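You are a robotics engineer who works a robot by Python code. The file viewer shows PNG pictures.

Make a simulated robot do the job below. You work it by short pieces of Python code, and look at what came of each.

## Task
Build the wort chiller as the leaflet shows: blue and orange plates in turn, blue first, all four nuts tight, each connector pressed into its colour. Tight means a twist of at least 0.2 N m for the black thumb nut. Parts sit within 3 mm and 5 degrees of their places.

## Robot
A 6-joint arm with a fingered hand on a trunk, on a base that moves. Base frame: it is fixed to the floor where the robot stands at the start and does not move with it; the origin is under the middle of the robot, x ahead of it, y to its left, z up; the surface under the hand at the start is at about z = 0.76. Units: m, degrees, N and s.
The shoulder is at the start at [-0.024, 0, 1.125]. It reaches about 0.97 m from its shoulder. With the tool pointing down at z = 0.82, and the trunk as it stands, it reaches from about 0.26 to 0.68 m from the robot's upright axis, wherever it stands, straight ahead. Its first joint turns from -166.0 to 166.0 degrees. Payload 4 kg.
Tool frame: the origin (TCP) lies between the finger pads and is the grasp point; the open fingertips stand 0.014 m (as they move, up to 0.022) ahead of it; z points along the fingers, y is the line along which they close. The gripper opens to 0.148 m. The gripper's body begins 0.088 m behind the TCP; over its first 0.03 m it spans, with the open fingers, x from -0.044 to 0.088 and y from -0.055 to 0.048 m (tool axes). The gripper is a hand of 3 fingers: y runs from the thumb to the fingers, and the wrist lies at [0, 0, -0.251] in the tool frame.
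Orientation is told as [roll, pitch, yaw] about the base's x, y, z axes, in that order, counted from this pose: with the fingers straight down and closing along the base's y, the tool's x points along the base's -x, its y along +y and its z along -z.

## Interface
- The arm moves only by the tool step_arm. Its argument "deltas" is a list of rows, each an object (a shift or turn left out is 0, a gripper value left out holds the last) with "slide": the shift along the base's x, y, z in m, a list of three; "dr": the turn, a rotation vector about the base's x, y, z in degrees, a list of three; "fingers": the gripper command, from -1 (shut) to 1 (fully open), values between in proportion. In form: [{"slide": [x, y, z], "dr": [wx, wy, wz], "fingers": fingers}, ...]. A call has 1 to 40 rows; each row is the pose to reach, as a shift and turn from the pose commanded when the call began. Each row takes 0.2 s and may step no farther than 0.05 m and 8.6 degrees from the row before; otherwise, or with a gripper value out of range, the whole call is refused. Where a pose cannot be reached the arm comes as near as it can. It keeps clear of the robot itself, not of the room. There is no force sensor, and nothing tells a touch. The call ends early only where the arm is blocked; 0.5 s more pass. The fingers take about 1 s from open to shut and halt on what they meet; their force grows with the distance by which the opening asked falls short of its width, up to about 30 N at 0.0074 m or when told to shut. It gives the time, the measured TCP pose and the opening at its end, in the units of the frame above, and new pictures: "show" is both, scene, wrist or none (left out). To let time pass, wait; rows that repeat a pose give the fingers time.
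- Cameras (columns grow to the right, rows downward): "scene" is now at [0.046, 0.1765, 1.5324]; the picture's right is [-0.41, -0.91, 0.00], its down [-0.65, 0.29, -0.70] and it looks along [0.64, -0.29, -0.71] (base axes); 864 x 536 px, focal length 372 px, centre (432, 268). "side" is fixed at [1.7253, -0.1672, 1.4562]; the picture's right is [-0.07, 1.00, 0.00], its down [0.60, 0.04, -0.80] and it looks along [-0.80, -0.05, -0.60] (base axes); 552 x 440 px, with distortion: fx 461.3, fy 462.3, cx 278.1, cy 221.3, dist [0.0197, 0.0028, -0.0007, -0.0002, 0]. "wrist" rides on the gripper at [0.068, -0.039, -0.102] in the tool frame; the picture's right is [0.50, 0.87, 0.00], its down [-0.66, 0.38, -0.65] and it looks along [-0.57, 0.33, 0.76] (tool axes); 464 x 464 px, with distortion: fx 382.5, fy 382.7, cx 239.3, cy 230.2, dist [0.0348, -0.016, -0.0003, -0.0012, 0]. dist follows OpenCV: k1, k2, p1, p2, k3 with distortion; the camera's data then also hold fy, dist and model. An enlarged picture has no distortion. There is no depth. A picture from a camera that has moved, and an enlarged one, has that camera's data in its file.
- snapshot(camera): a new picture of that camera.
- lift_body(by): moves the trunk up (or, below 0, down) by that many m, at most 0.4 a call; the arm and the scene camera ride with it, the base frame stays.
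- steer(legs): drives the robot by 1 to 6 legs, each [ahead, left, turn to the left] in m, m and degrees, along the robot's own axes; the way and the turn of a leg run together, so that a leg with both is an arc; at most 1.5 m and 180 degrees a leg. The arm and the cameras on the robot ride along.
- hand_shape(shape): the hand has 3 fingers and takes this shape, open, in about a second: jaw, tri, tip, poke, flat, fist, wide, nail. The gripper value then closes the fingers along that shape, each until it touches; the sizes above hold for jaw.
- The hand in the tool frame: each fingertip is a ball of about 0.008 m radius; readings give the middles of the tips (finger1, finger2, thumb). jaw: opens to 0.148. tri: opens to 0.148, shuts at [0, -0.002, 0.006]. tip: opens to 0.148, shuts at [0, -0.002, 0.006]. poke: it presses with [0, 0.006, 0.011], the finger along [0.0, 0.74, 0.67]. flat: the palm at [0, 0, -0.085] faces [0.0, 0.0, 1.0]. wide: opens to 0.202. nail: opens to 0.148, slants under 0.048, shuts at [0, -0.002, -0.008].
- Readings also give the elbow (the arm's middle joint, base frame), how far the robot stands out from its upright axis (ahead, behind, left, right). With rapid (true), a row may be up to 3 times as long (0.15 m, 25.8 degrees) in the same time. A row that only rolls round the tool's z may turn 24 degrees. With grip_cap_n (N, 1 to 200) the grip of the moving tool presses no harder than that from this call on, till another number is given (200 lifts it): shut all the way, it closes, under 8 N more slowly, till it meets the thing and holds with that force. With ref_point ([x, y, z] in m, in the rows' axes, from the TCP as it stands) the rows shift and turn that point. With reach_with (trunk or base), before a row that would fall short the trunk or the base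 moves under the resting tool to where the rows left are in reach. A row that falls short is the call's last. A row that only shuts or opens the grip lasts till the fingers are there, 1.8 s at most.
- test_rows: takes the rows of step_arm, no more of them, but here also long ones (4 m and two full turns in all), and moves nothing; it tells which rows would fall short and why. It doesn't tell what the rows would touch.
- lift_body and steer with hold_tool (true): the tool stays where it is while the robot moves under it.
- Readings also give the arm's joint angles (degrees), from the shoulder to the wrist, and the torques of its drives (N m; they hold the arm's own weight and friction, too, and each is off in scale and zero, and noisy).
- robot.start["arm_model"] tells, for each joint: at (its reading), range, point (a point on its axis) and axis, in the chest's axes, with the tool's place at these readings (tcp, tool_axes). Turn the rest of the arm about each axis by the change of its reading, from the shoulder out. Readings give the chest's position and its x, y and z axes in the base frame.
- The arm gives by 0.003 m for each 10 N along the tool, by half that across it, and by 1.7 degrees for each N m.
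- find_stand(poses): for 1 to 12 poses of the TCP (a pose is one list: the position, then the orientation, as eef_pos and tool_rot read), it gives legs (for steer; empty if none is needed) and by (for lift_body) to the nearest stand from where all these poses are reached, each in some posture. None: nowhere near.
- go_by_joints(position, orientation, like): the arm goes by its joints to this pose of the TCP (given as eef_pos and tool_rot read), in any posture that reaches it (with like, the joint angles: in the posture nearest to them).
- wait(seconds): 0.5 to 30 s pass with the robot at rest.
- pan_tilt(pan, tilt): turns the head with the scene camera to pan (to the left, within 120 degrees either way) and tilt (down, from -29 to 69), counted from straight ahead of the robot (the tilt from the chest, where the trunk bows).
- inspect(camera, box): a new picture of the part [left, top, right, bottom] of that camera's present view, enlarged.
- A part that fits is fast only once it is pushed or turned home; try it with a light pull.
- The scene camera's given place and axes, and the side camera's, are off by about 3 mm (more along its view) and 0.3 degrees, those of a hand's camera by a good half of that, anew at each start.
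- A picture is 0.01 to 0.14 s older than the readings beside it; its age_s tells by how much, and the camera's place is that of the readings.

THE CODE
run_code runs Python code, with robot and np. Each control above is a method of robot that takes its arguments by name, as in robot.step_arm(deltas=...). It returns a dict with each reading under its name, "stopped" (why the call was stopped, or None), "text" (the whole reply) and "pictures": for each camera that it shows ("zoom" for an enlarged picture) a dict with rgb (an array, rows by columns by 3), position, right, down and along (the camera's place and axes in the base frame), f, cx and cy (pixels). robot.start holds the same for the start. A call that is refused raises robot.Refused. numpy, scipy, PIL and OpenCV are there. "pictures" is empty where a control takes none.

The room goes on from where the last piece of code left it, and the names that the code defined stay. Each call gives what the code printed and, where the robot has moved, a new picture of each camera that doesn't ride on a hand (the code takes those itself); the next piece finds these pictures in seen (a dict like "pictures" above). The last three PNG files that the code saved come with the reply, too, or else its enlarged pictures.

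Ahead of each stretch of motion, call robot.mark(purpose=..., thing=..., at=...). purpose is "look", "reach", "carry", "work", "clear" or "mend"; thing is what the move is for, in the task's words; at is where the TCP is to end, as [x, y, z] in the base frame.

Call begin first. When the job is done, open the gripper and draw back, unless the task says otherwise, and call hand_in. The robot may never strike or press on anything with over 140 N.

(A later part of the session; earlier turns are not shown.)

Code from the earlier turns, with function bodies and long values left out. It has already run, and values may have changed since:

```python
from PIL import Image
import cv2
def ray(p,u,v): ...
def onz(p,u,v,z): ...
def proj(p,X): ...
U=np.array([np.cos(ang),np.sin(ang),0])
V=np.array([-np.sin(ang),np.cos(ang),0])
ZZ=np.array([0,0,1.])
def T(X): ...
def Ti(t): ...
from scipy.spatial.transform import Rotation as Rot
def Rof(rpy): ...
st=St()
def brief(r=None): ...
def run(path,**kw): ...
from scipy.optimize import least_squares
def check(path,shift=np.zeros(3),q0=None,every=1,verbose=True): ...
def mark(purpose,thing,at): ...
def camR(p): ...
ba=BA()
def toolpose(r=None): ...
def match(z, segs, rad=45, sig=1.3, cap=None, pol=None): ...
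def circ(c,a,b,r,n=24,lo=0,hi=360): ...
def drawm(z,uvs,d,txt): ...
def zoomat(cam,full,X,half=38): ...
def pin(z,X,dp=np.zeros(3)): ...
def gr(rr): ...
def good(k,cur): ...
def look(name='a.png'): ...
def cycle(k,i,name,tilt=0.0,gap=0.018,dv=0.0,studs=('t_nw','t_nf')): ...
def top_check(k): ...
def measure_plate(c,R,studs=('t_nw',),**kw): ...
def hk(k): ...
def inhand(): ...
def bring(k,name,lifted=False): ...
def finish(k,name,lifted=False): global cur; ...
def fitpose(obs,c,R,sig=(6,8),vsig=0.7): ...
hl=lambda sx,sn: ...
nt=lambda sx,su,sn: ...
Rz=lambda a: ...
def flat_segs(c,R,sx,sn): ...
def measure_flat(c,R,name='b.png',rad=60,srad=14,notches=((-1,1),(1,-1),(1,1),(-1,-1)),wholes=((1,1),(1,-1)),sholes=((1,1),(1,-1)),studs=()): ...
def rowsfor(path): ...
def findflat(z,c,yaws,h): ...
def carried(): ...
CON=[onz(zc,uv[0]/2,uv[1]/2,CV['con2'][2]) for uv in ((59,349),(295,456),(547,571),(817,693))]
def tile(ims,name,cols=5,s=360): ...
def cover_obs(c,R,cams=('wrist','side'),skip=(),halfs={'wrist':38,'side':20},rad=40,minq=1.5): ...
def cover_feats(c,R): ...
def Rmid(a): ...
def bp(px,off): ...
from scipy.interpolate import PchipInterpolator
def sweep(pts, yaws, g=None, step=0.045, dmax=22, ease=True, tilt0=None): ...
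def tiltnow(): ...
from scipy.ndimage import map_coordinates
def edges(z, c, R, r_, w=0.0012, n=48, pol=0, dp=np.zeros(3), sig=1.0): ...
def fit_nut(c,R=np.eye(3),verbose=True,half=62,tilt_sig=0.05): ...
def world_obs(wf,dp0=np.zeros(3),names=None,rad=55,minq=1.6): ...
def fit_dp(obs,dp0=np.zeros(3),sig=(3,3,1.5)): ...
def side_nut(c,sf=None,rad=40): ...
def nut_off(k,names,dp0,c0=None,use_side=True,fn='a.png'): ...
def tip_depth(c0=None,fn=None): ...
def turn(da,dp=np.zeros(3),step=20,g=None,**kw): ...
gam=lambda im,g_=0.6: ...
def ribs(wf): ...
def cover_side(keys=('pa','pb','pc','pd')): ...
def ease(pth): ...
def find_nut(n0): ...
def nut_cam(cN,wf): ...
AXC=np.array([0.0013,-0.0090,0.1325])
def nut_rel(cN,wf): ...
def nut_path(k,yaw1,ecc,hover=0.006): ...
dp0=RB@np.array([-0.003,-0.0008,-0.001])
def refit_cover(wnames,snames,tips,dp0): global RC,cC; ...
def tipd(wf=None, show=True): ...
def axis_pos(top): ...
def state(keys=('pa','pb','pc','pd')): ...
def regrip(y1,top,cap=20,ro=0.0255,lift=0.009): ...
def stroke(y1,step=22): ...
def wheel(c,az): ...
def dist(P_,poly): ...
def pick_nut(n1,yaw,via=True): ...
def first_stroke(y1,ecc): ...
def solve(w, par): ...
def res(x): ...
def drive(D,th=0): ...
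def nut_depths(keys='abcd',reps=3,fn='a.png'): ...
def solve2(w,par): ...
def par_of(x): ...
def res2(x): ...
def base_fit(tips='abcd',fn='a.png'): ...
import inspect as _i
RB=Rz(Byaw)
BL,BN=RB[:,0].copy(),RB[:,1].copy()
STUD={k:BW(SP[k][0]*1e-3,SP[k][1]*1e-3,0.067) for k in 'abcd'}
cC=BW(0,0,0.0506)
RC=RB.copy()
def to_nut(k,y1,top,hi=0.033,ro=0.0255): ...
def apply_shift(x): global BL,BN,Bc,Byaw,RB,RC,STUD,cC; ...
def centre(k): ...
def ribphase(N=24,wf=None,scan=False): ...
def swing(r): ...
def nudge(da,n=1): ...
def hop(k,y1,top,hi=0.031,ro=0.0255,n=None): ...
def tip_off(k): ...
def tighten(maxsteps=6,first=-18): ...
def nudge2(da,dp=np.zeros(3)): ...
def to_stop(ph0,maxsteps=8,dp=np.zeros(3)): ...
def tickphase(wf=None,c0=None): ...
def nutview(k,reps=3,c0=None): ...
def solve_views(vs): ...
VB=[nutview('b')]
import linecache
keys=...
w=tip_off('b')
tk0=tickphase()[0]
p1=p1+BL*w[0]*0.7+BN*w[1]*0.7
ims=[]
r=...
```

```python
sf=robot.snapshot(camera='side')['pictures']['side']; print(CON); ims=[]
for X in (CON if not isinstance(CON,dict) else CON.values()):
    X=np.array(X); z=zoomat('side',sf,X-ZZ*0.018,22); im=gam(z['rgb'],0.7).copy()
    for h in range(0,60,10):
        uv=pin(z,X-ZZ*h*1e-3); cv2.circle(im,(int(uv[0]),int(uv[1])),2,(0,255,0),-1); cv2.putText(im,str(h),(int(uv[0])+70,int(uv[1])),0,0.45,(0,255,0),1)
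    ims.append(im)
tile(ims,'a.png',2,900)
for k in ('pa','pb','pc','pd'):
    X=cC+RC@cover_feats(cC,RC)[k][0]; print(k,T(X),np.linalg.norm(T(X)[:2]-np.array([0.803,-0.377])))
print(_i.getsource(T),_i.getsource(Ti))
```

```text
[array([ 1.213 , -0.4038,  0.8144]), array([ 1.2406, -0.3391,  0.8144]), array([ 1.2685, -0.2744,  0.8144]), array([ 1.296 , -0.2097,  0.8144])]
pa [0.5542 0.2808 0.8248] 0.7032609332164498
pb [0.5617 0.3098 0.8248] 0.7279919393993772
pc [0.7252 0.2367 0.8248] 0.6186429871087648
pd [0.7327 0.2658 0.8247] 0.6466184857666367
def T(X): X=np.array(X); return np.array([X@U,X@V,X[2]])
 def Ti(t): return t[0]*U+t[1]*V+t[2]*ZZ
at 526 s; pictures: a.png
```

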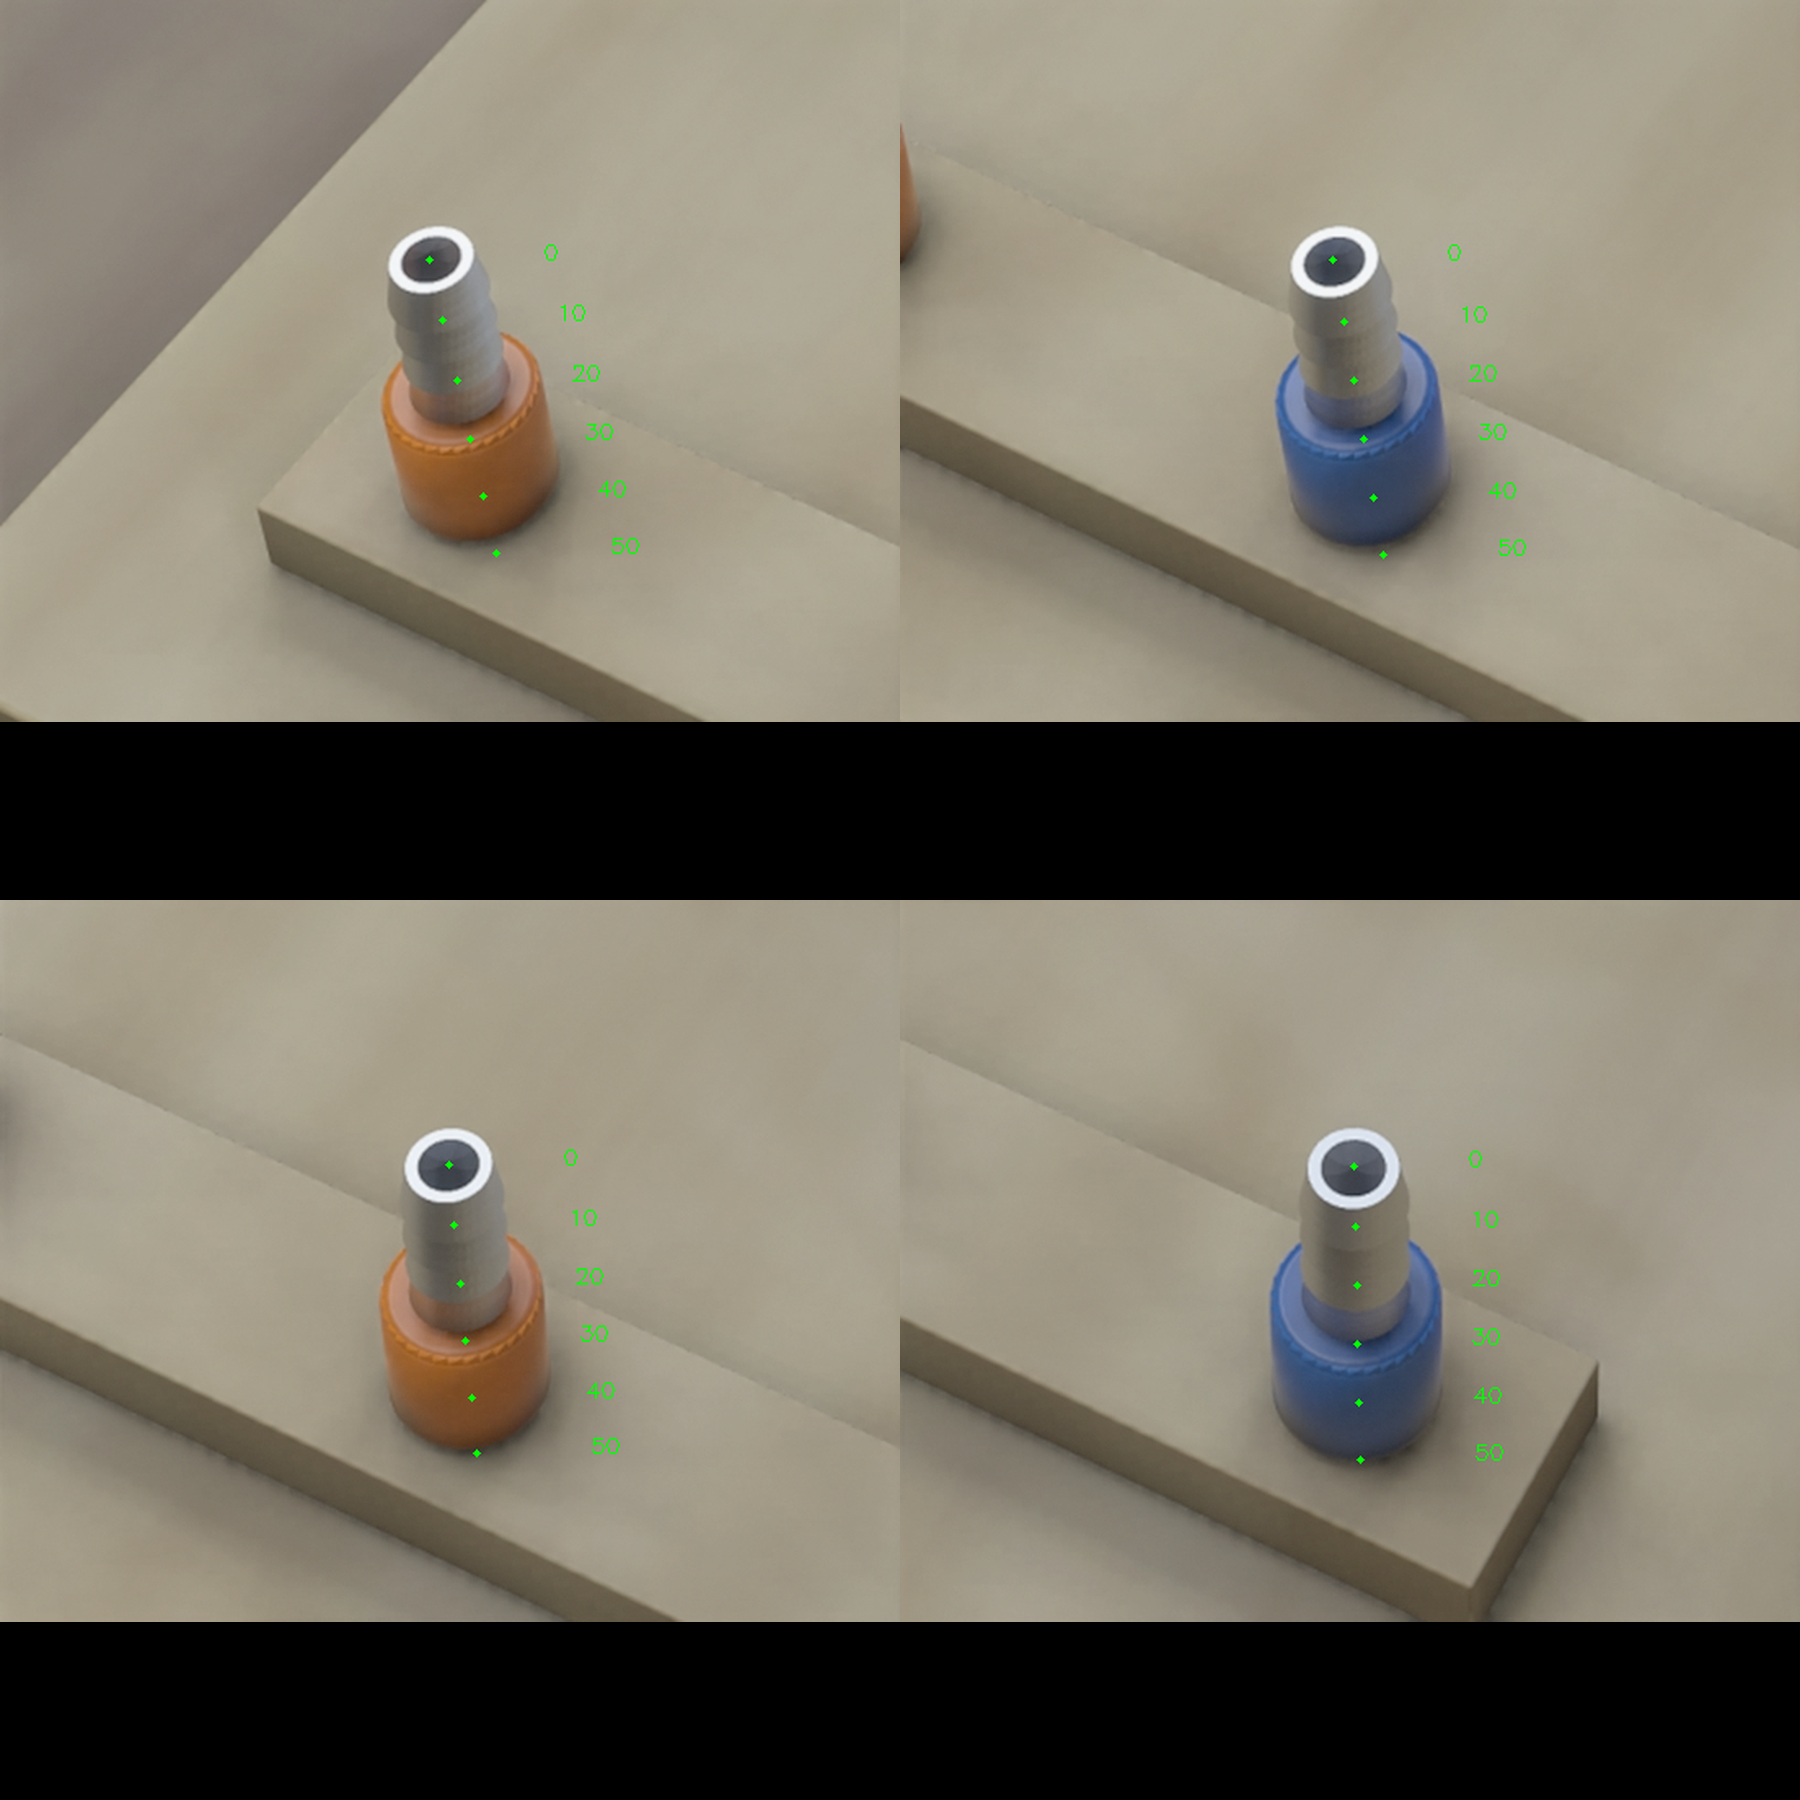

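```python
g_=gr(0.0255); s0=st.p.copy(); y0=st.yaw
C0=CON[0]; hov=C0+ZZ*0.022
up=[(s0+ZZ*0.001,st.R,g_),(s0+ZZ*0.013,st.R,g_)]
pts=[s0+ZZ*0.013,Ti(T(s0)+[0.012,-0.004,0.042]),Ti([0.80,0.262,0.895]),Ti([1.12,0.16,0.885]),hov+ZZ*0.022-U*0.02,hov]
pathA=up+sweep(pts,[y0,y0+3,-140,-112,-102,-100],g=[g_,g_,g_,gr(0.022),gr(0.022),gr(0.022)],step=0.05,dmax=8)
q=check(pathA,every=2); print(len(pathA),max(np.linalg.norm(a[0]-b[0]) for a,b in zip(pathA[1:],pathA[:-1])))
print(robot.test_rows(deltas=rowsfor(pathA))['text'])
```

```text
0 [0.6077 0.3148 0.8425] [ 96.  80.  28.   8.  73. 151.] err 0.0000 forearm 0.062 hand 0.150
2 [0.6276 0.3084 0.8855] [ 98.  72.  38.   8.  71. 144.] err 0.0000 forearm 0.106 hand 0.141
4 [0.7124 0.2858 0.8933] [104.  62.  58.   8.  62. 128.] err 0.0000 forearm 0.123 hand 0.118
6 [0.8099 0.2591 0.895 ] [113.  58.  70.   8.  56. 111.] err 0.0000 forearm 0.124 hand 0.099
8 [0.898  0.2333 0.894 ] [121.  56.  76.   8.  53.  94.] err 0.0000 forearm 0.150 hand 0.127
10 [0.986  0.2063 0.8915] [129.  56.  78.   8.  51.  79.] err 0.0000 forearm 0.201 hand 0.188
12 [1.0728 0.1773 0.8877] [138.  58.  76.   6.  52.  63.] err 0.0000 forearm 0.262 hand 0.255
14 [1.1588 0.1423 0.8816] [146.  61.  72.   5.  53.  49.] err 0.0000 forearm 0.323 hand 0.320
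16 [1.2421 0.1045 0.8634] [154.  67.  65.   4.  55.  35.] err 0.0000 forearm 0.374 hand 0.395
17 [1.2743 0.1022 0.8364] [156.  73.  56.   4.  58.  31.] err 0.0000 forearm 0.377 hand 0.429
18 0.052741089395967444
every row is in reach
fingertips at the last pose, as now bent (base frame): [[1.219, -0.391, 0.833], [1.224, -0.421, 0.832], [1.198, -0.402, 0.832]]
at 526 s; pictures: scene, side
```

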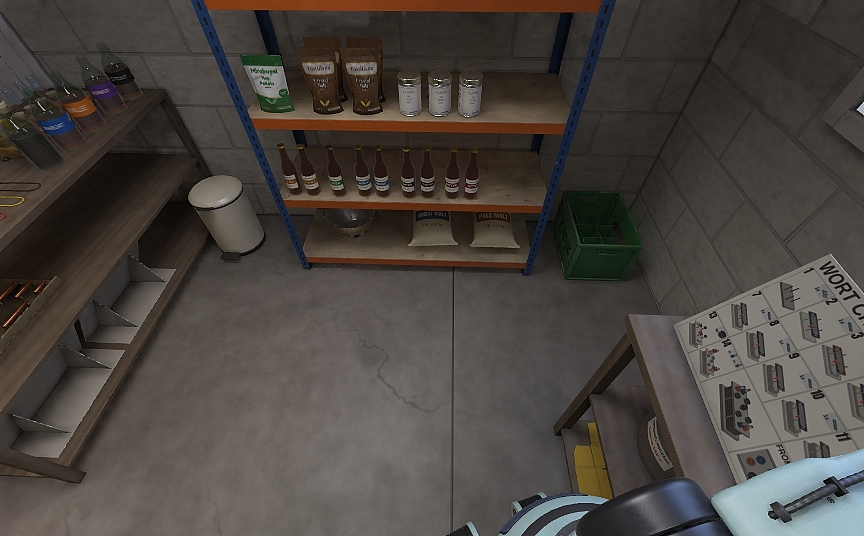

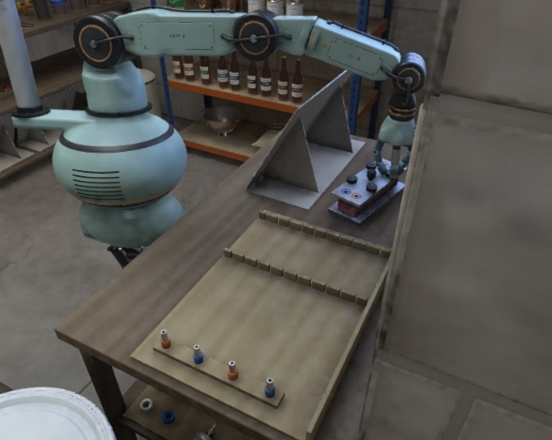

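```python
def glide(pts,yaws,g,vmax=0.046,tilts=None,v0=0.5,v1=0.25,dmax=8):
    # smooth path through pts with eased ends; tool yaw (unwrapped) and tilt vector run along
    pts=np.array(pts); yaws=np.array(yaws,float); tl=np.zeros((len(pts),3)) if tilts is None else np.array(tilts,float)
    w=np.maximum(np.linalg.norm(np.diff(pts,axis=0),axis=1)/vmax,np.abs(np.diff(yaws))/dmax); s=np.r_[0,np.cumsum(w)]; P_=PchipInterpolator(s,pts)
    n=int(np.ceil(s[-1]*1.06+1.4)); v=np.ones(n); v[0]=v0; v[-1]=v1; v[-2]=min(v[-2],0.65); ss=np.cumsum(v)/v.sum()*s[-1]
    return [(P_(x),Rot.from_rotvec([np.interp(x,s,tl[:,i]) for i in range(3)]).as_matrix()@Rof([0,0,np.interp(x,s,yaws)]),g if np.isscalar(g) else g[0 if i<2 else 1]) for i,x in enumerate(ss)]
def steps(path): 
    P_=[(st.p,st.R,0)]+list(path); return round(max(np.linalg.norm(a[0]-b[0]) for a,b in zip(P_[1:],P_[:-1])),4),round(max(np.degrees(Rot.from_matrix(a[1]@b[1].T).magnitude()) for a,b in zip(P_[1:],P_[:-1])),1)
mark('clear','black thumb nut',up[1][0])
r=run(up); print(r['fingertips'],'ticks',tickphase(c0=STUD['b']-dp0)); VB2=nutview('b')
pathA=glide(pts,[y0,y0+3,-140,-112,-102,-100],(g_,gr(0.022))); print(steps(pathA),len(pathA))
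mark('reach','orange connector',C0-ZZ*0.02)
r=run(pathA,rapid=steps(pathA)[0]>0.05); st.yaw=-100; brief(r); print(r['joint torques'],r['fingertips'])
wf=robot.snapshot(camera='wrist')['pictures']['wrist']; z=zoomat('wrist',wf,C0-ZZ*0.018,70); im=gam(z['rgb'],0.7).copy()
for h,r_ in ((0,0.0043),(0.022,0.0085),(0.038,0.0085)): cv2.polylines(im,[np.int32(proj(z,circ(C0-ZZ*h,U,V,r_))*8)],False,(0,255,0),1,cv2.LINE_AA,3)
tile([gam(wf['rgb']),im],'a.png',2,800); nut_depths('abcd',fn='b.png')
```

```text
[[0.0219, 0.0099, 0.0047], [-0.0209, 0.014, 0.0057], [-0.0009, -0.0249, 0.0048]] ticks (np.float64(0.5), 1245)
b az -128  off-vertical 33  depth if centred -2.937  sideways -0.012  r tip 1.403 r ring 3.971 res 0.011 0.035 [-2.959 -2.934 -2.917]
(np.float64(0.0483), np.float64(3.9)) 19
t 531.5 T [1.2761 0.1008 0.8358] rot [0.2, 0.3, -100.3] gap 0.0281 q [156.5, 73.3, 0.0, 56.3, 3.7, 57.2, 30.6] stop None
[1.73, -26.9, 0.75, -6.38, -0.1, -0.09, 0.05] [[0.0189, 0.0111, 0.0057], [-0.0192, 0.0111, 0.0062], [0.0, -0.0216, 0.0061]]
nut top vs tip (relative, absolute) {'a': [-2.57, -2.44], 'b': [-2.66, -2.63], 'c': [-2.6, -2.4], 'd': [-2.51, -2.41]}
at 532 s; pictures: scene, side, a.png, b.png
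```

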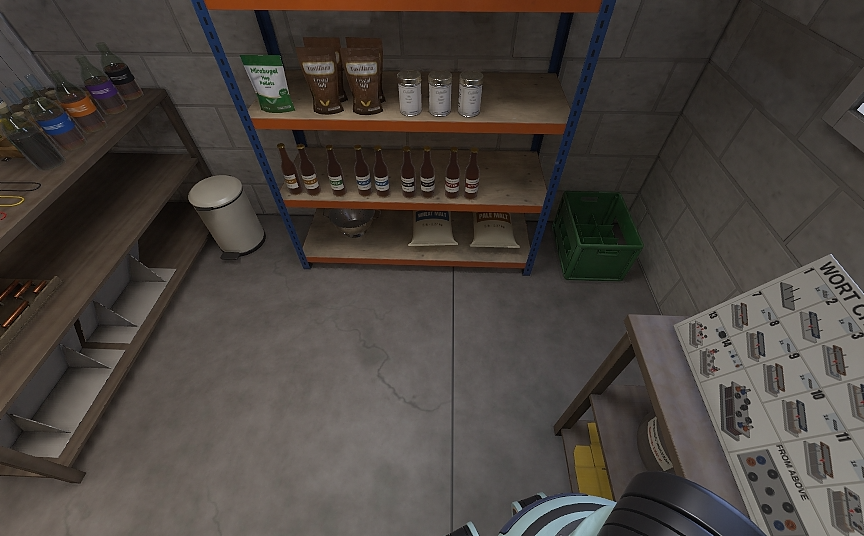

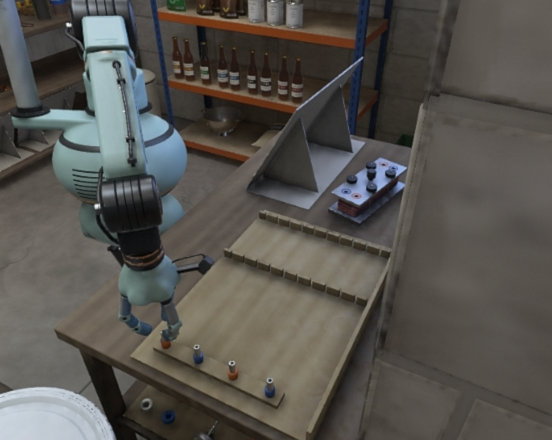

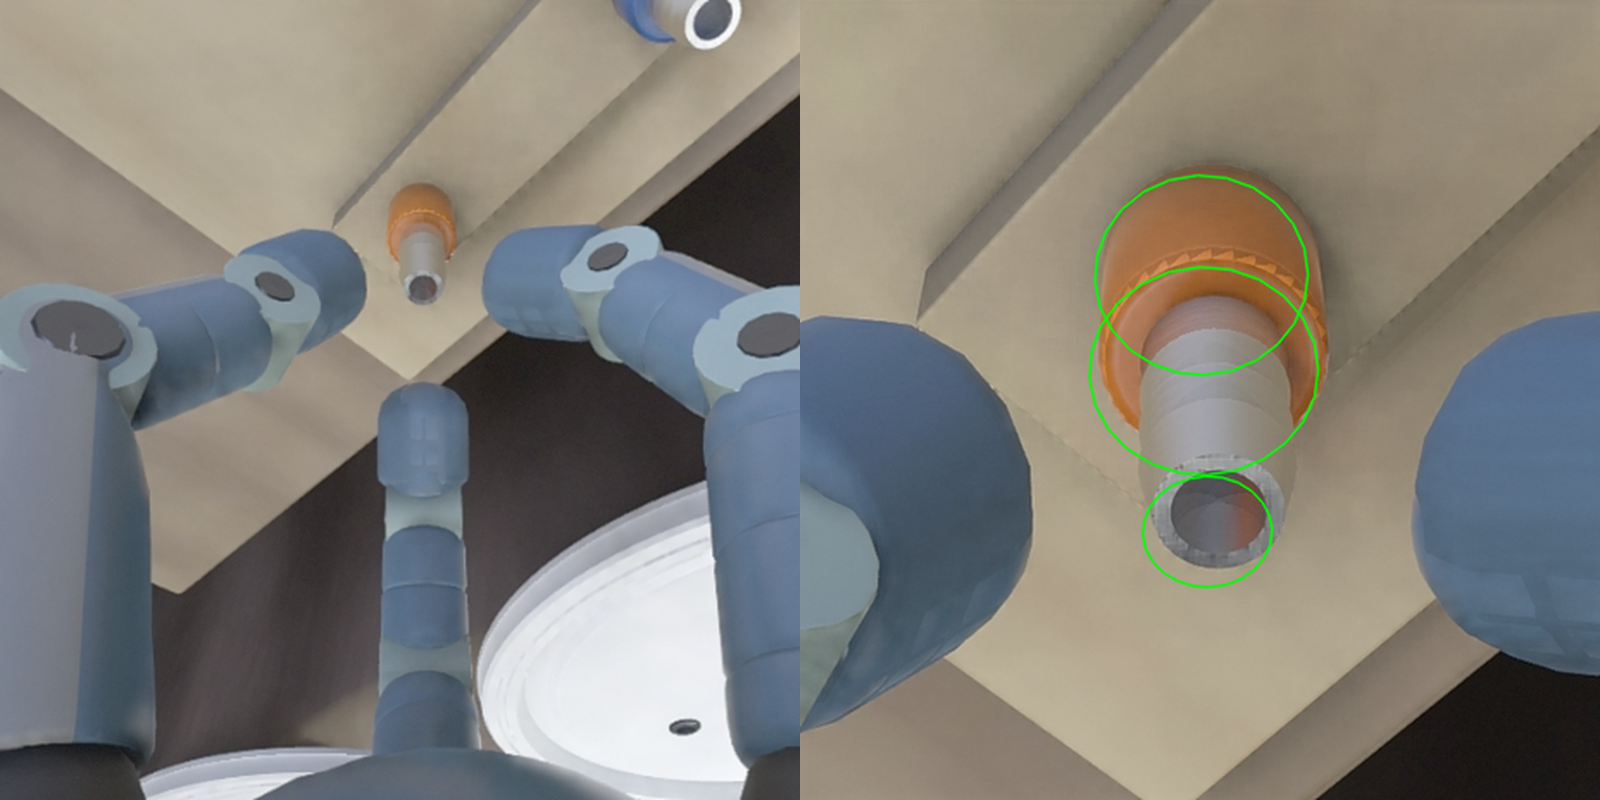

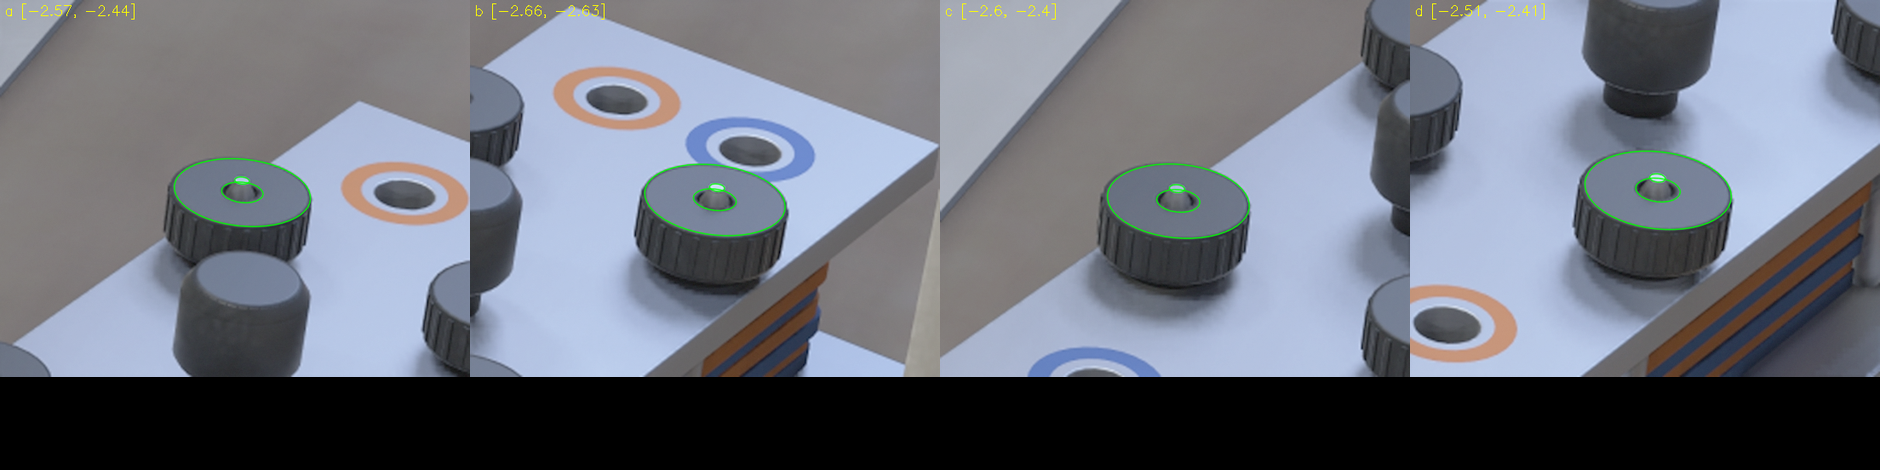

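```python
def cedges(z,c,R,r_,w,lo=0,hi=360,n=72,sig=1.0):
    # colour edges near a circle; angles counted from the direction toward the camera
    ax=R[:,2]; f_=z['position']-c; f_-=ax*(f_@ax); f_/=np.linalg.norm(f_); s_=np.cross(ax,f_)
    I=cv2.GaussianBlur(np.sqrt(z['rgb'].astype(np.float32)+2)*16,(0,0),sig); ss=np.linspace(-w,w,41); out=[]
    for t in np.radians(np.linspace(lo,hi,n,endpoint=False)):
        e=f_*np.cos(t)+s_*np.sin(t); uv=proj(z,c+np.outer(r_+ss,e))
        if uv.min()<2 or uv[:,0].max()>I.shape[1]-3 or uv[:,1].max()>I.shape[0]-3: continue
        v=np.stack([map_coordinates(I[...,k],[uv[:,1],uv[:,0]],order=1) for k in range(3)],1); d=np.linalg.norm(np.gradient(v,axis=0),axis=1); i=int(np.argmax(d))
        if 0<i<40: out.append((uv[i],d[i]))
    return out
wf=robot.snapshot(camera='wrist')['pictures']['wrist']; z=zoomat('wrist',wf,C0-ZZ*0.014,48)
c=C0.copy(); d,q_,_=match(z,[circ(c,U,V,0.0043),circ(c,U,V,0.0032)],rad=45); uv=pin(z,c)+d; c=onz(z,uv[0],uv[1],c[2]-0.0005)
im=cv2.resize(gam(z['rgb'],0.7),None,fx=3,fy=3,interpolation=cv2.INTER_CUBIC)
def circfit(z,c,r_,ws,lo=0,hi=360,fixc=False):
    for w_ in ws:
        E=cedges(z,c,np.eye(3),r_,w_,lo,hi); P_=np.array([onz(z,e[0][0],e[0][1],c[2]) for e in E])
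        s_=least_squares(lambda x:np.r_[(np.linalg.norm(P_[:,:2]-c[:2]-x[:2]*1e-3,axis=1)-r_-x[2]*1e-3)/0.00004,x[:2]*(100 if fixc else 0)],np.zeros(3),loss='cauchy'); c=c+np.r_[s_.x[:2]*1e-3,0]; r_+=s_.x[2]*1e-3
    return c,r_
c1,r1=circfit(z,c,0.0031,(0.0005,0.0003)); c2,r2=circfit(z,c1,0.0044,(0.0004,0.0003),100,260); print(T(c1),r1,T(c2),r2); c=c1
for h,r_ in ((0,r1),(0,r2),(0.022,0.0078),(0.0228,0.0085),(0.038,0.0085),(0.022,0.0055),(0.006,0.0055)): cv2.polylines(im,[np.int32((proj(z,circ(c-ZZ*h,U,V,r_,48))*3+1)*8)],False,(0,255,0),1,cv2.LINE_AA,3)
Image.fromarray(im).save('a.png')
pt,Rt=toolpose(); print('top rel tool axis (T)',np.round(T(Rt@nut_rel(c,wf))*1e3,2))
```

```text
[1.2741 0.1036 0.8139] 0.0032002565626047122 [1.274  0.1036 0.8139] 0.004419359647029887
top rel tool axis (T) [ -1.27   2.9  -19.52]
at 532 s; pictures: a.png
```

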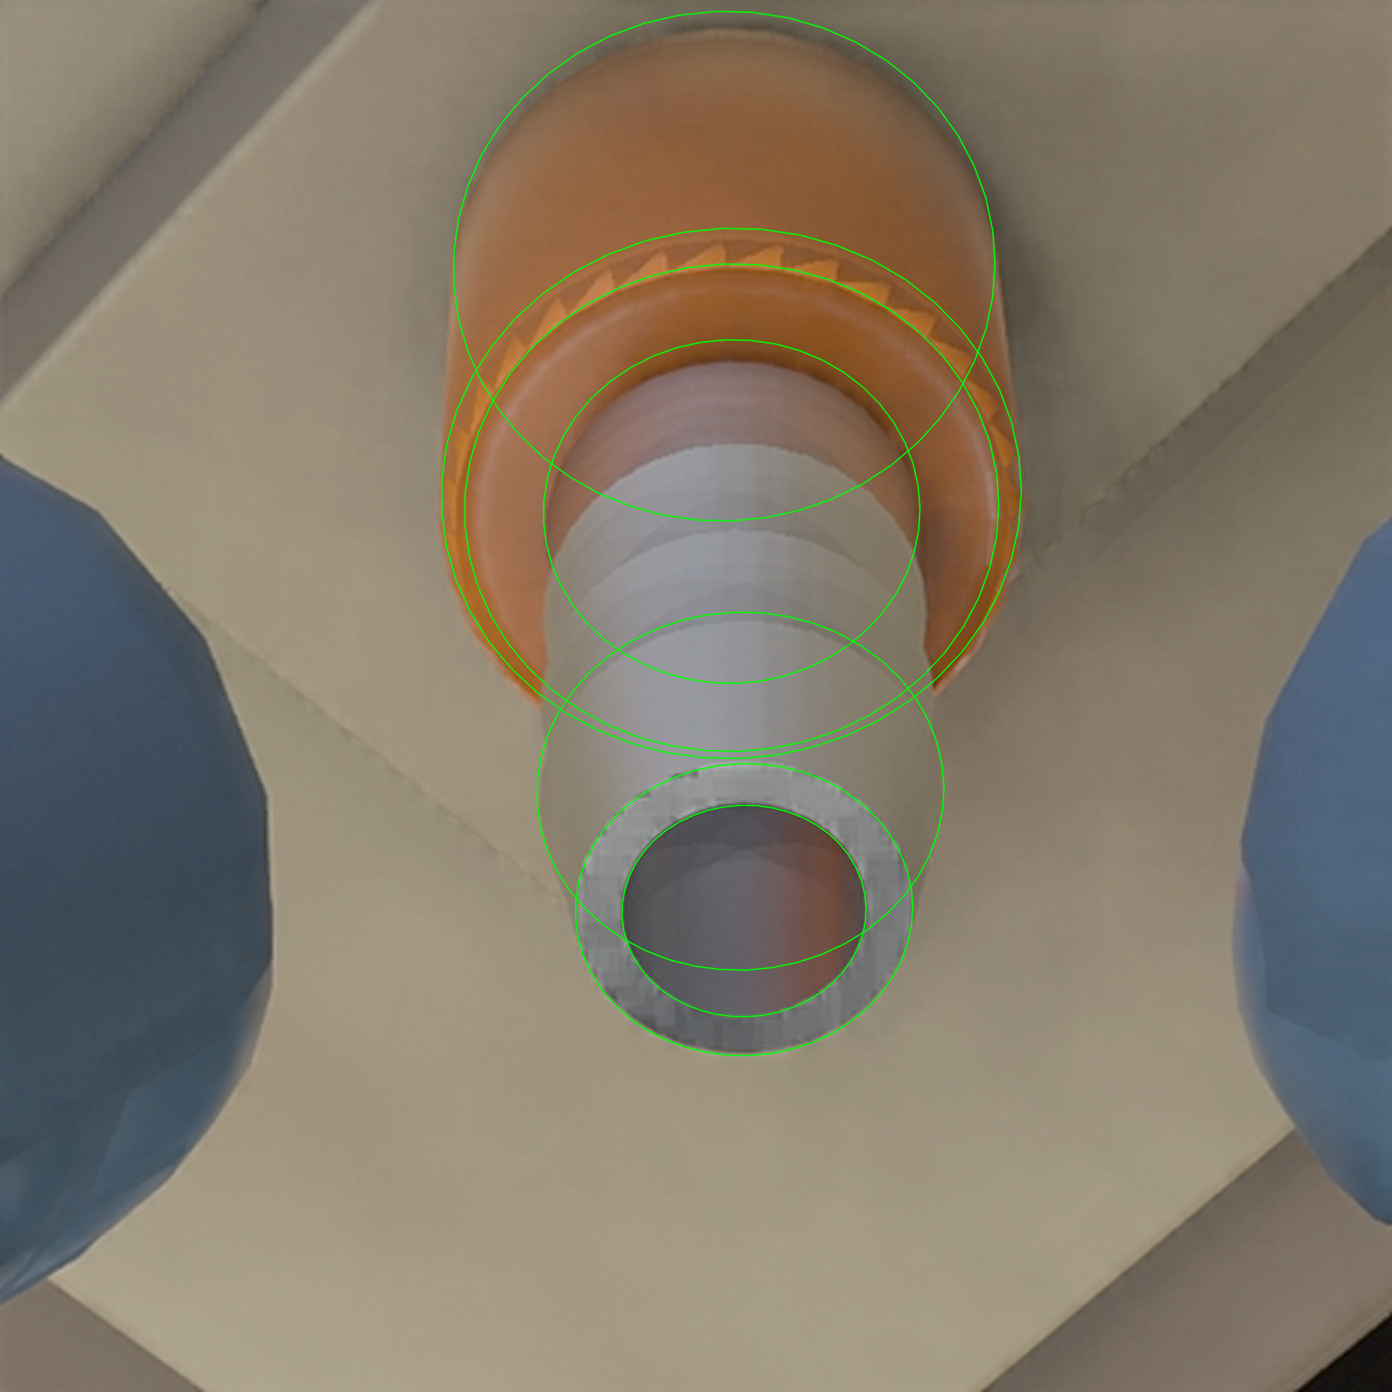

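```python
def con_top(wf,X,rad=45):
    z=zoomat('wrist',wf,X,39); d,q_,uvs=match(z,[circ(X,U,V,0.00442),circ(X,U,V,0.0032)],rad=rad); uv=pin(z,X)+d; c=onz(z,uv[0],uv[1],X[2])
    c1,r1=circfit(z,c,0.0032,(0.0005,0.0003)); return z,c1,r1,drawm(z,[proj(z,circ(c1,U,V,r1))],np.zeros(2),'%.2f'%(r1*1e3))
def con_dp(ks,dp=np.zeros(3),zsig=3):
    wf=robot.snapshot(camera='wrist')['pictures']['wrist']; obs=[]; ims=[]
    for k in ks:
        z,c1,r1,im=con_top(wf,CON[k]-dp,60); obs.append((z,CON[k],pin(z,c1))); ims.append(im); print(k,T(c1),'r %.3f'%(r1*1e3))
    o=least_squares(lambda x:np.r_[np.concatenate([(pin(z,X,x*1e-3)-uv)/2 for z,X,uv in obs]),(x[2]-dp[2]*1e3)/zsig],dp*1e3)
    dp=o.x*1e-3; rel=toolpose()[1]@nut_rel(CON[ks[0]]-dp,wf)
    print('dp (T)',np.round(T(dp)*1e3,2),'res',np.round(o.fun,1),'top rel TCP (T)',np.round(T(rel)*1e3,2)); return dp,rel,ims
dpc,rel,ims=con_dp([0,1]); tile(ims,'a.png',2,500)
wq=ba.corr(ba.par,'wrist',None,wf,wf); print(T(wq['position']+camR(wq)@AXC),T(st.r['eef_pos']),T(st.p))
```

```text
0 [1.2739 0.1038 0.8144] r 3.188
1 [1.2741 0.174  0.8144] r 3.188
dp (T) [ 0.3  -1.5   0.23] res [ 0.3  0.4 -0.2 -0.3  0.1] top rel TCP (T) [ -1.31   3.02 -19.26]
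[1.2753 0.1007 0.8334] [1.2761 0.1008 0.8358] [1.2743 0.1022 0.8364]
at 532 s; pictures: a.png
```

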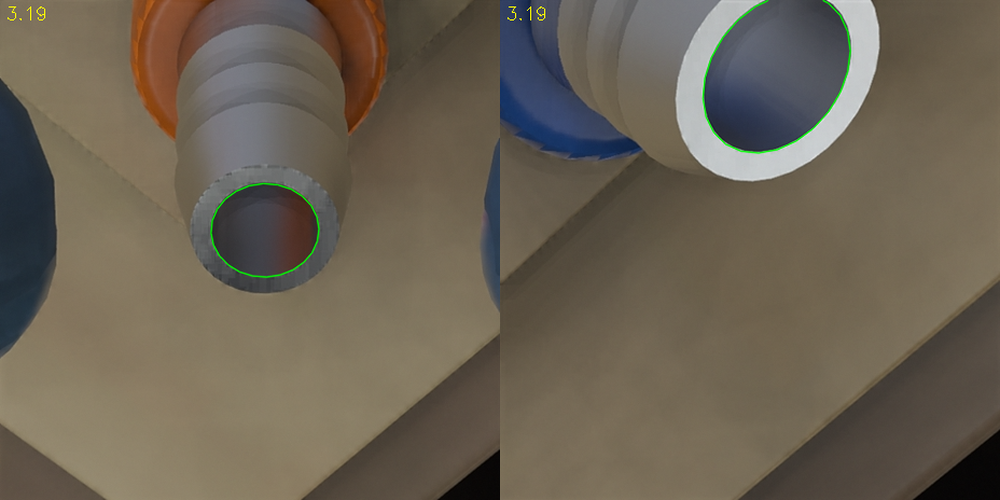

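```python
print(T(np.array(wf['position'])-toolpose()[1]@np.array([0.068,-0.039,-0.102])))
pg=st.p+np.r_[rel[:2],rel[2]-0.022+0.002]
mark('reach','orange connector',pg)
r=run([(pg+ZZ*0.026,st.R,st.g),(pg+ZZ*0.008,st.R,st.g),(pg,st.R,st.g)]); brief(r); print(r['joint torques'])
dpc,rel,ims=con_dp([0],dpc,0.01)
wf=robot.snapshot(camera='wrist')['pictures']['wrist']; sf=robot.snapshot(camera='side')['pictures']['side']
tile([gam(wf['rgb']),gam(zoomat('side',sf,C0-ZZ*0.018,25)['rgb'])]+ims,'a.png',3,620)
```

```text
[1.2763 0.1003 0.8353]
t 532.5 T [1.2738 0.1048 0.7981] rot [0.2, 0.3, -100.4] gap 0.0281 q [156.1, 77.4, 0.0, 54.5, 3.8, 54.9, 30.9] stop None
[1.04, -27.93, 0.69, -5.68, -0.02, -0.08, 0.08]
0 [1.2733 0.1039 0.8141] r 3.217
dp (T) [ 0.99 -1.66  0.23] res [ 0. -0.  0.] top rel TCP (T) [-0.24  0.22 18.12]
at 532 s; pictures: scene, side, a.png
```

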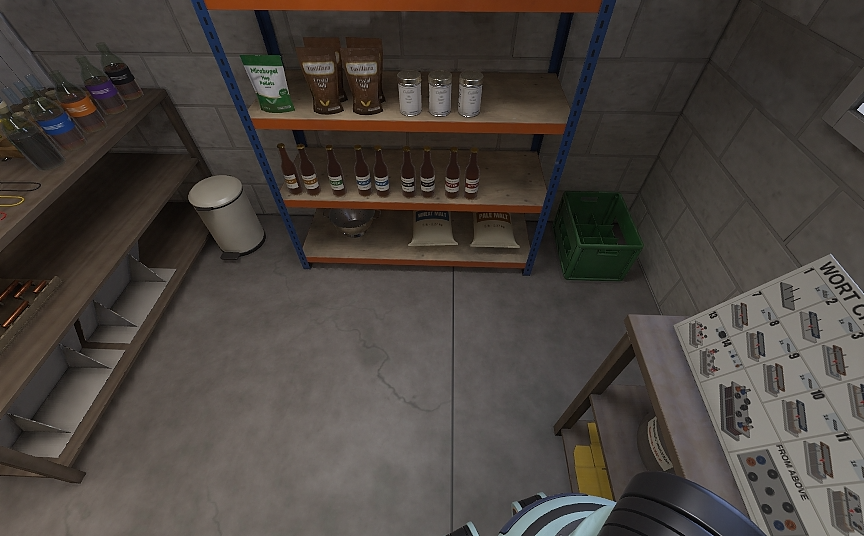

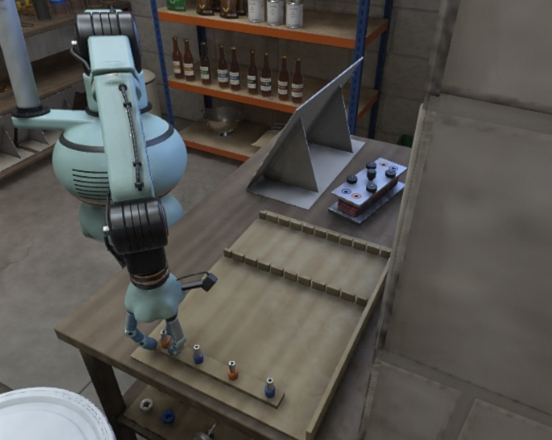

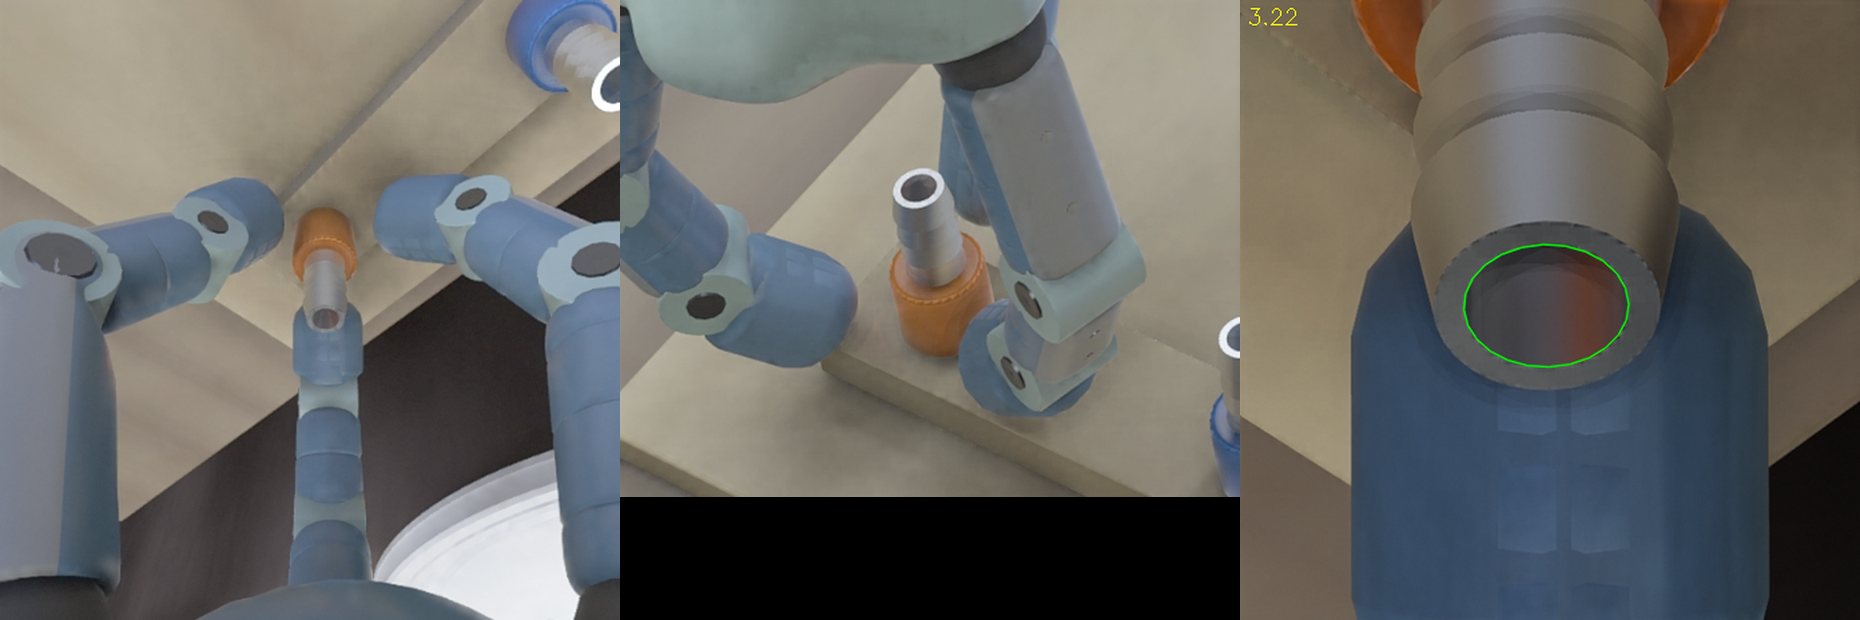

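```python
pg=st.p-ZZ*0.0015
r=run([(pg,st.R,st.g),(pg,st.R,-1)],grip_cap_n=14); print('shut',r['finger_gap'],swing(r),r['fingertips'],r['joint torques'])
PORT=lambda k:cC+RC@cover_feats(cC,RC)[k][0]
mark('carry','orange connector',PORT('pa')+ZZ*0.02)
r=run([(pg+ZZ*0.005,st.R,-1),(pg+ZZ*0.013,st.R,-1),(pg+ZZ*0.022,st.R,-1)]); brief(r); print(swing(r),r['fingertips'],r['joint torques'])
wf=robot.snapshot(camera='wrist')['pictures']['wrist']; sf=robot.snapshot(camera='side')['pictures']['side']
z=zoomat('wrist',wf,C0-ZZ*0.0+ZZ*0.0,62)
tile([gam(wf['rgb']),gam(zoomat('side',sf,C0-ZZ*0.0,25)['rgb']),gam(z['rgb'])],'a.png',3,620)
```

```text
shut 0.0124 (array([ 1., -2., -2.]), array([14.2, 14.2, 12.6])) [[0.0122, 0.0072, 0.006], [-0.012, 0.0076, 0.0064], [-0.0005, -0.0126, 0.0061]] [1.6, -27.27, 0.39, -6.81, -0.01, -0.23, 0.06]
t 534.8 T [1.2741 0.1044 0.8161] rot [0.3, 0.3, -100.4] gap 0.0125 q [156.1, 75.4, 0.0, 55.2, 3.8, 56.2, 31.0] stop None
(array([-2.,  0., -2.]), array([13.7, 13.7, 12.6])) [[0.0121, 0.0064, 0.0052], [-0.0119, 0.0068, 0.0065], [-0.0005, -0.0126, 0.0061]] [1.81, -28.14, 0.7, -6.15, 0.02, -0.11, 0.02]
at 535 s; pictures: scene, side, a.png
```

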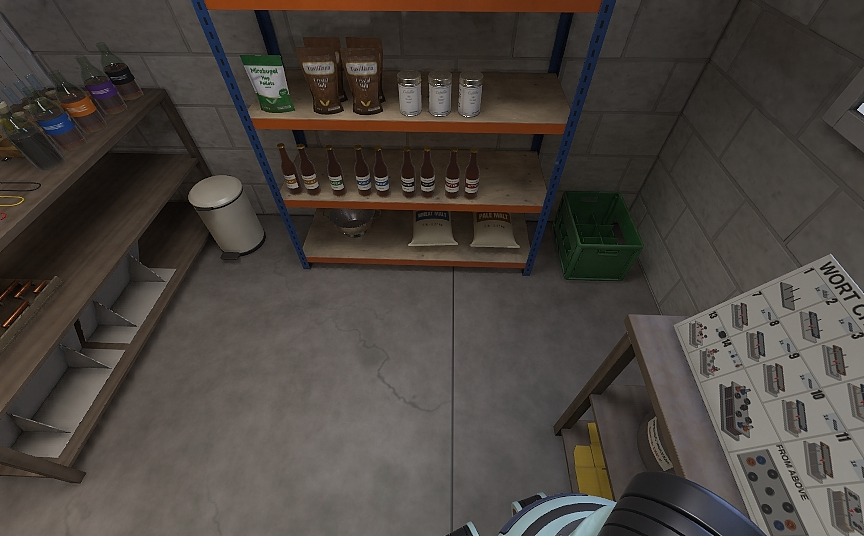

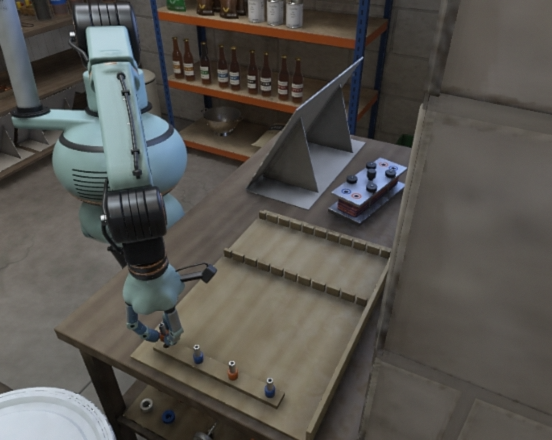

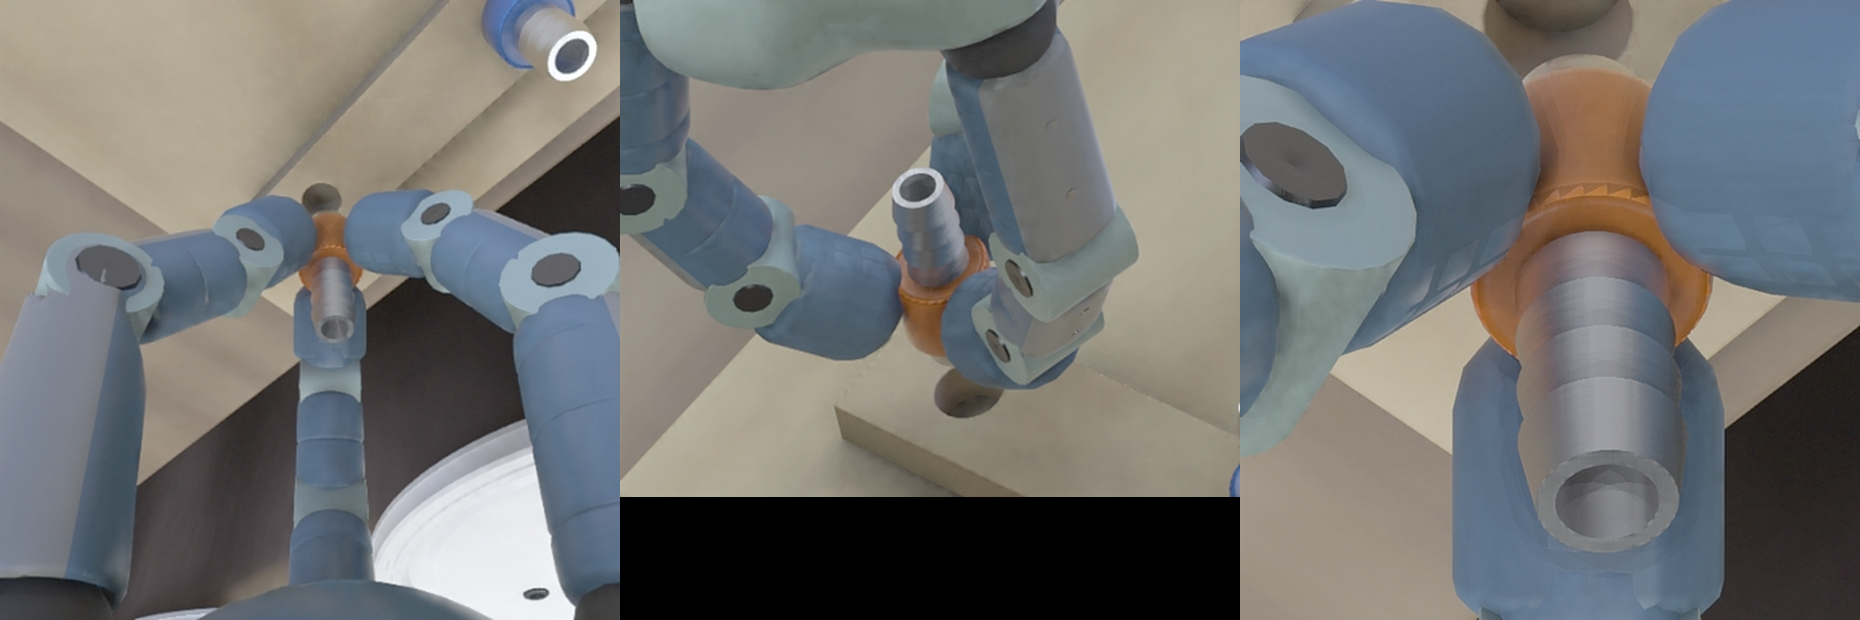

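```python
CF=[(0.0,0.0032,0,360,60),(0.0,0.00442,0,360,60),(0.0220,0.0085,70,112,10),(0.0220,0.0085,248,290,10),(0.0218,0.0052,-45,45,16),(0.0368,0.0085,-24,24,16)]
def fit_con(c,R=np.eye(3),wf=None,feats=None,half=56,tsig=0.15,rad=50):
    feats=feats or CF; wf=wf or robot.snapshot(camera='wrist')['pictures']['wrist']; z=zoomat('wrist',wf,c-R[:,2]*0.019,half); o=z['position']
    d,q_,_=match(z,[circ(c,R[:,0],R[:,1],0.00442),circ(c,R[:,0],R[:,1],0.0032)],rad=rad); uv=pin(z,c)+d; _,dd=ray(z,*uv); c=o+dd*((c-o)@R[:,2])/(dd@R[:,2])
    for it,w_ in enumerate((0.0005,0.0005,0.0004,0.0003)):
        E=[(h,r_,e[0]) for h,r_,lo,hi,n in feats for e in cedges(z,c-R[:,2]*h,R,r_,w_*(1 if h==0 else (2.6,1.8,1.3,1)[it]),lo,hi,n)]
        rays=np.array([ray(z,*e[2])[1] for e in E]); hh=np.array([e[0] for e in E]); rr=np.array([e[1] for e in E])
        def f(x):
            nn=Rot.from_rotvec([x[3],x[4],0]).as_matrix()@R[:,2]; cc=c+x[:3]*1e-3-np.outer(hh,nn); P_=o+rays*(((cc-o)@nn)/(rays@nn))[:,None]
            return np.r_[(np.linalg.norm(P_-cc,axis=1)-rr)/np.where(hh==0,0.00005,0.0001),x[3:5]/tsig,x[:3]/3]
        s_=least_squares(f,np.zeros(5),loss='cauchy'); c=c+s_.x[:3]*1e-3; R=Rot.from_rotvec([s_.x[3],s_.x[4],0]).as_matrix()@R
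    im=cv2.resize(gam(z['rgb'],0.7),None,fx=2,fy=2,interpolation=cv2.INTER_CUBIC)
    for h,r_ in [(a[0],a[1]) for a in feats]+[(0.045,0.0055)]: cv2.polylines(im,[np.int32((proj(z,circ(c-R[:,2]*h,R[:,0],R[:,1],r_,48))*2+.5)*8)],False,(0,255,0),1,cv2.LINE_AA,3)
    pt,Rt=toolpose(); print('connector: inliers',int((np.abs(s_.fun[:len(E)])<2).sum()),'/',len(E),'lean (l,n) deg',np.round(np.degrees(RB.T@R[:,2])[:2],1),'top in tool',np.round(nut_rel(c,wf)*1e3,2),'foot in tool',np.round(nut_rel(c-R[:,2]*0.045,wf)*1e3,2))
    return c,R,im,wf
def axc(wf): wq=ba.corr(ba.par,'wrist',None,wf,wf); return wq['position']+camR(wq)@AXC
c,R,im,wf=fit_con(axc(wf)+ZZ*0.020); c,R,im,wf=fit_con(c,R); Image.fromarray(im).save('a.png')
sf=robot.snapshot(camera='side')['pictures']['side']; zs=zoomat('side',sf,c+dpc-ZZ*0.02,20); ims_=cv2.resize(gam(zs['rgb'],0.7),None,fx=2,fy=2,interpolation=cv2.INTER_CUBIC)
for h,r_ in [(0,0.00442),(0.022,0.0085),(0.0368,0.0085),(0.045,0.0055)]: cv2.polylines(ims_,[np.int32((proj(zs,circ(c+dpc-R[:,2]*h,R[:,0],R[:,1],r_,48))*2+.5)*8)],False,(0,255,0),1,cv2.LINE_AA,3)
Image.fromarray(ims_).save('b.png')
```

```text
connector: inliers 138 / 158 lean (l,n) deg [1.3 0.7] top in tool [ -0.07   2.56 -19.86] foot in tool [-0.38  1.18 25.12]
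connector: inliers 137 / 161 lean (l,n) deg [1.2 0.8] top in tool [ -0.12   2.59 -19.78] foot in tool [-0.45  1.22 25.2 ]
at 535 s; pictures: a.png, b.png
```

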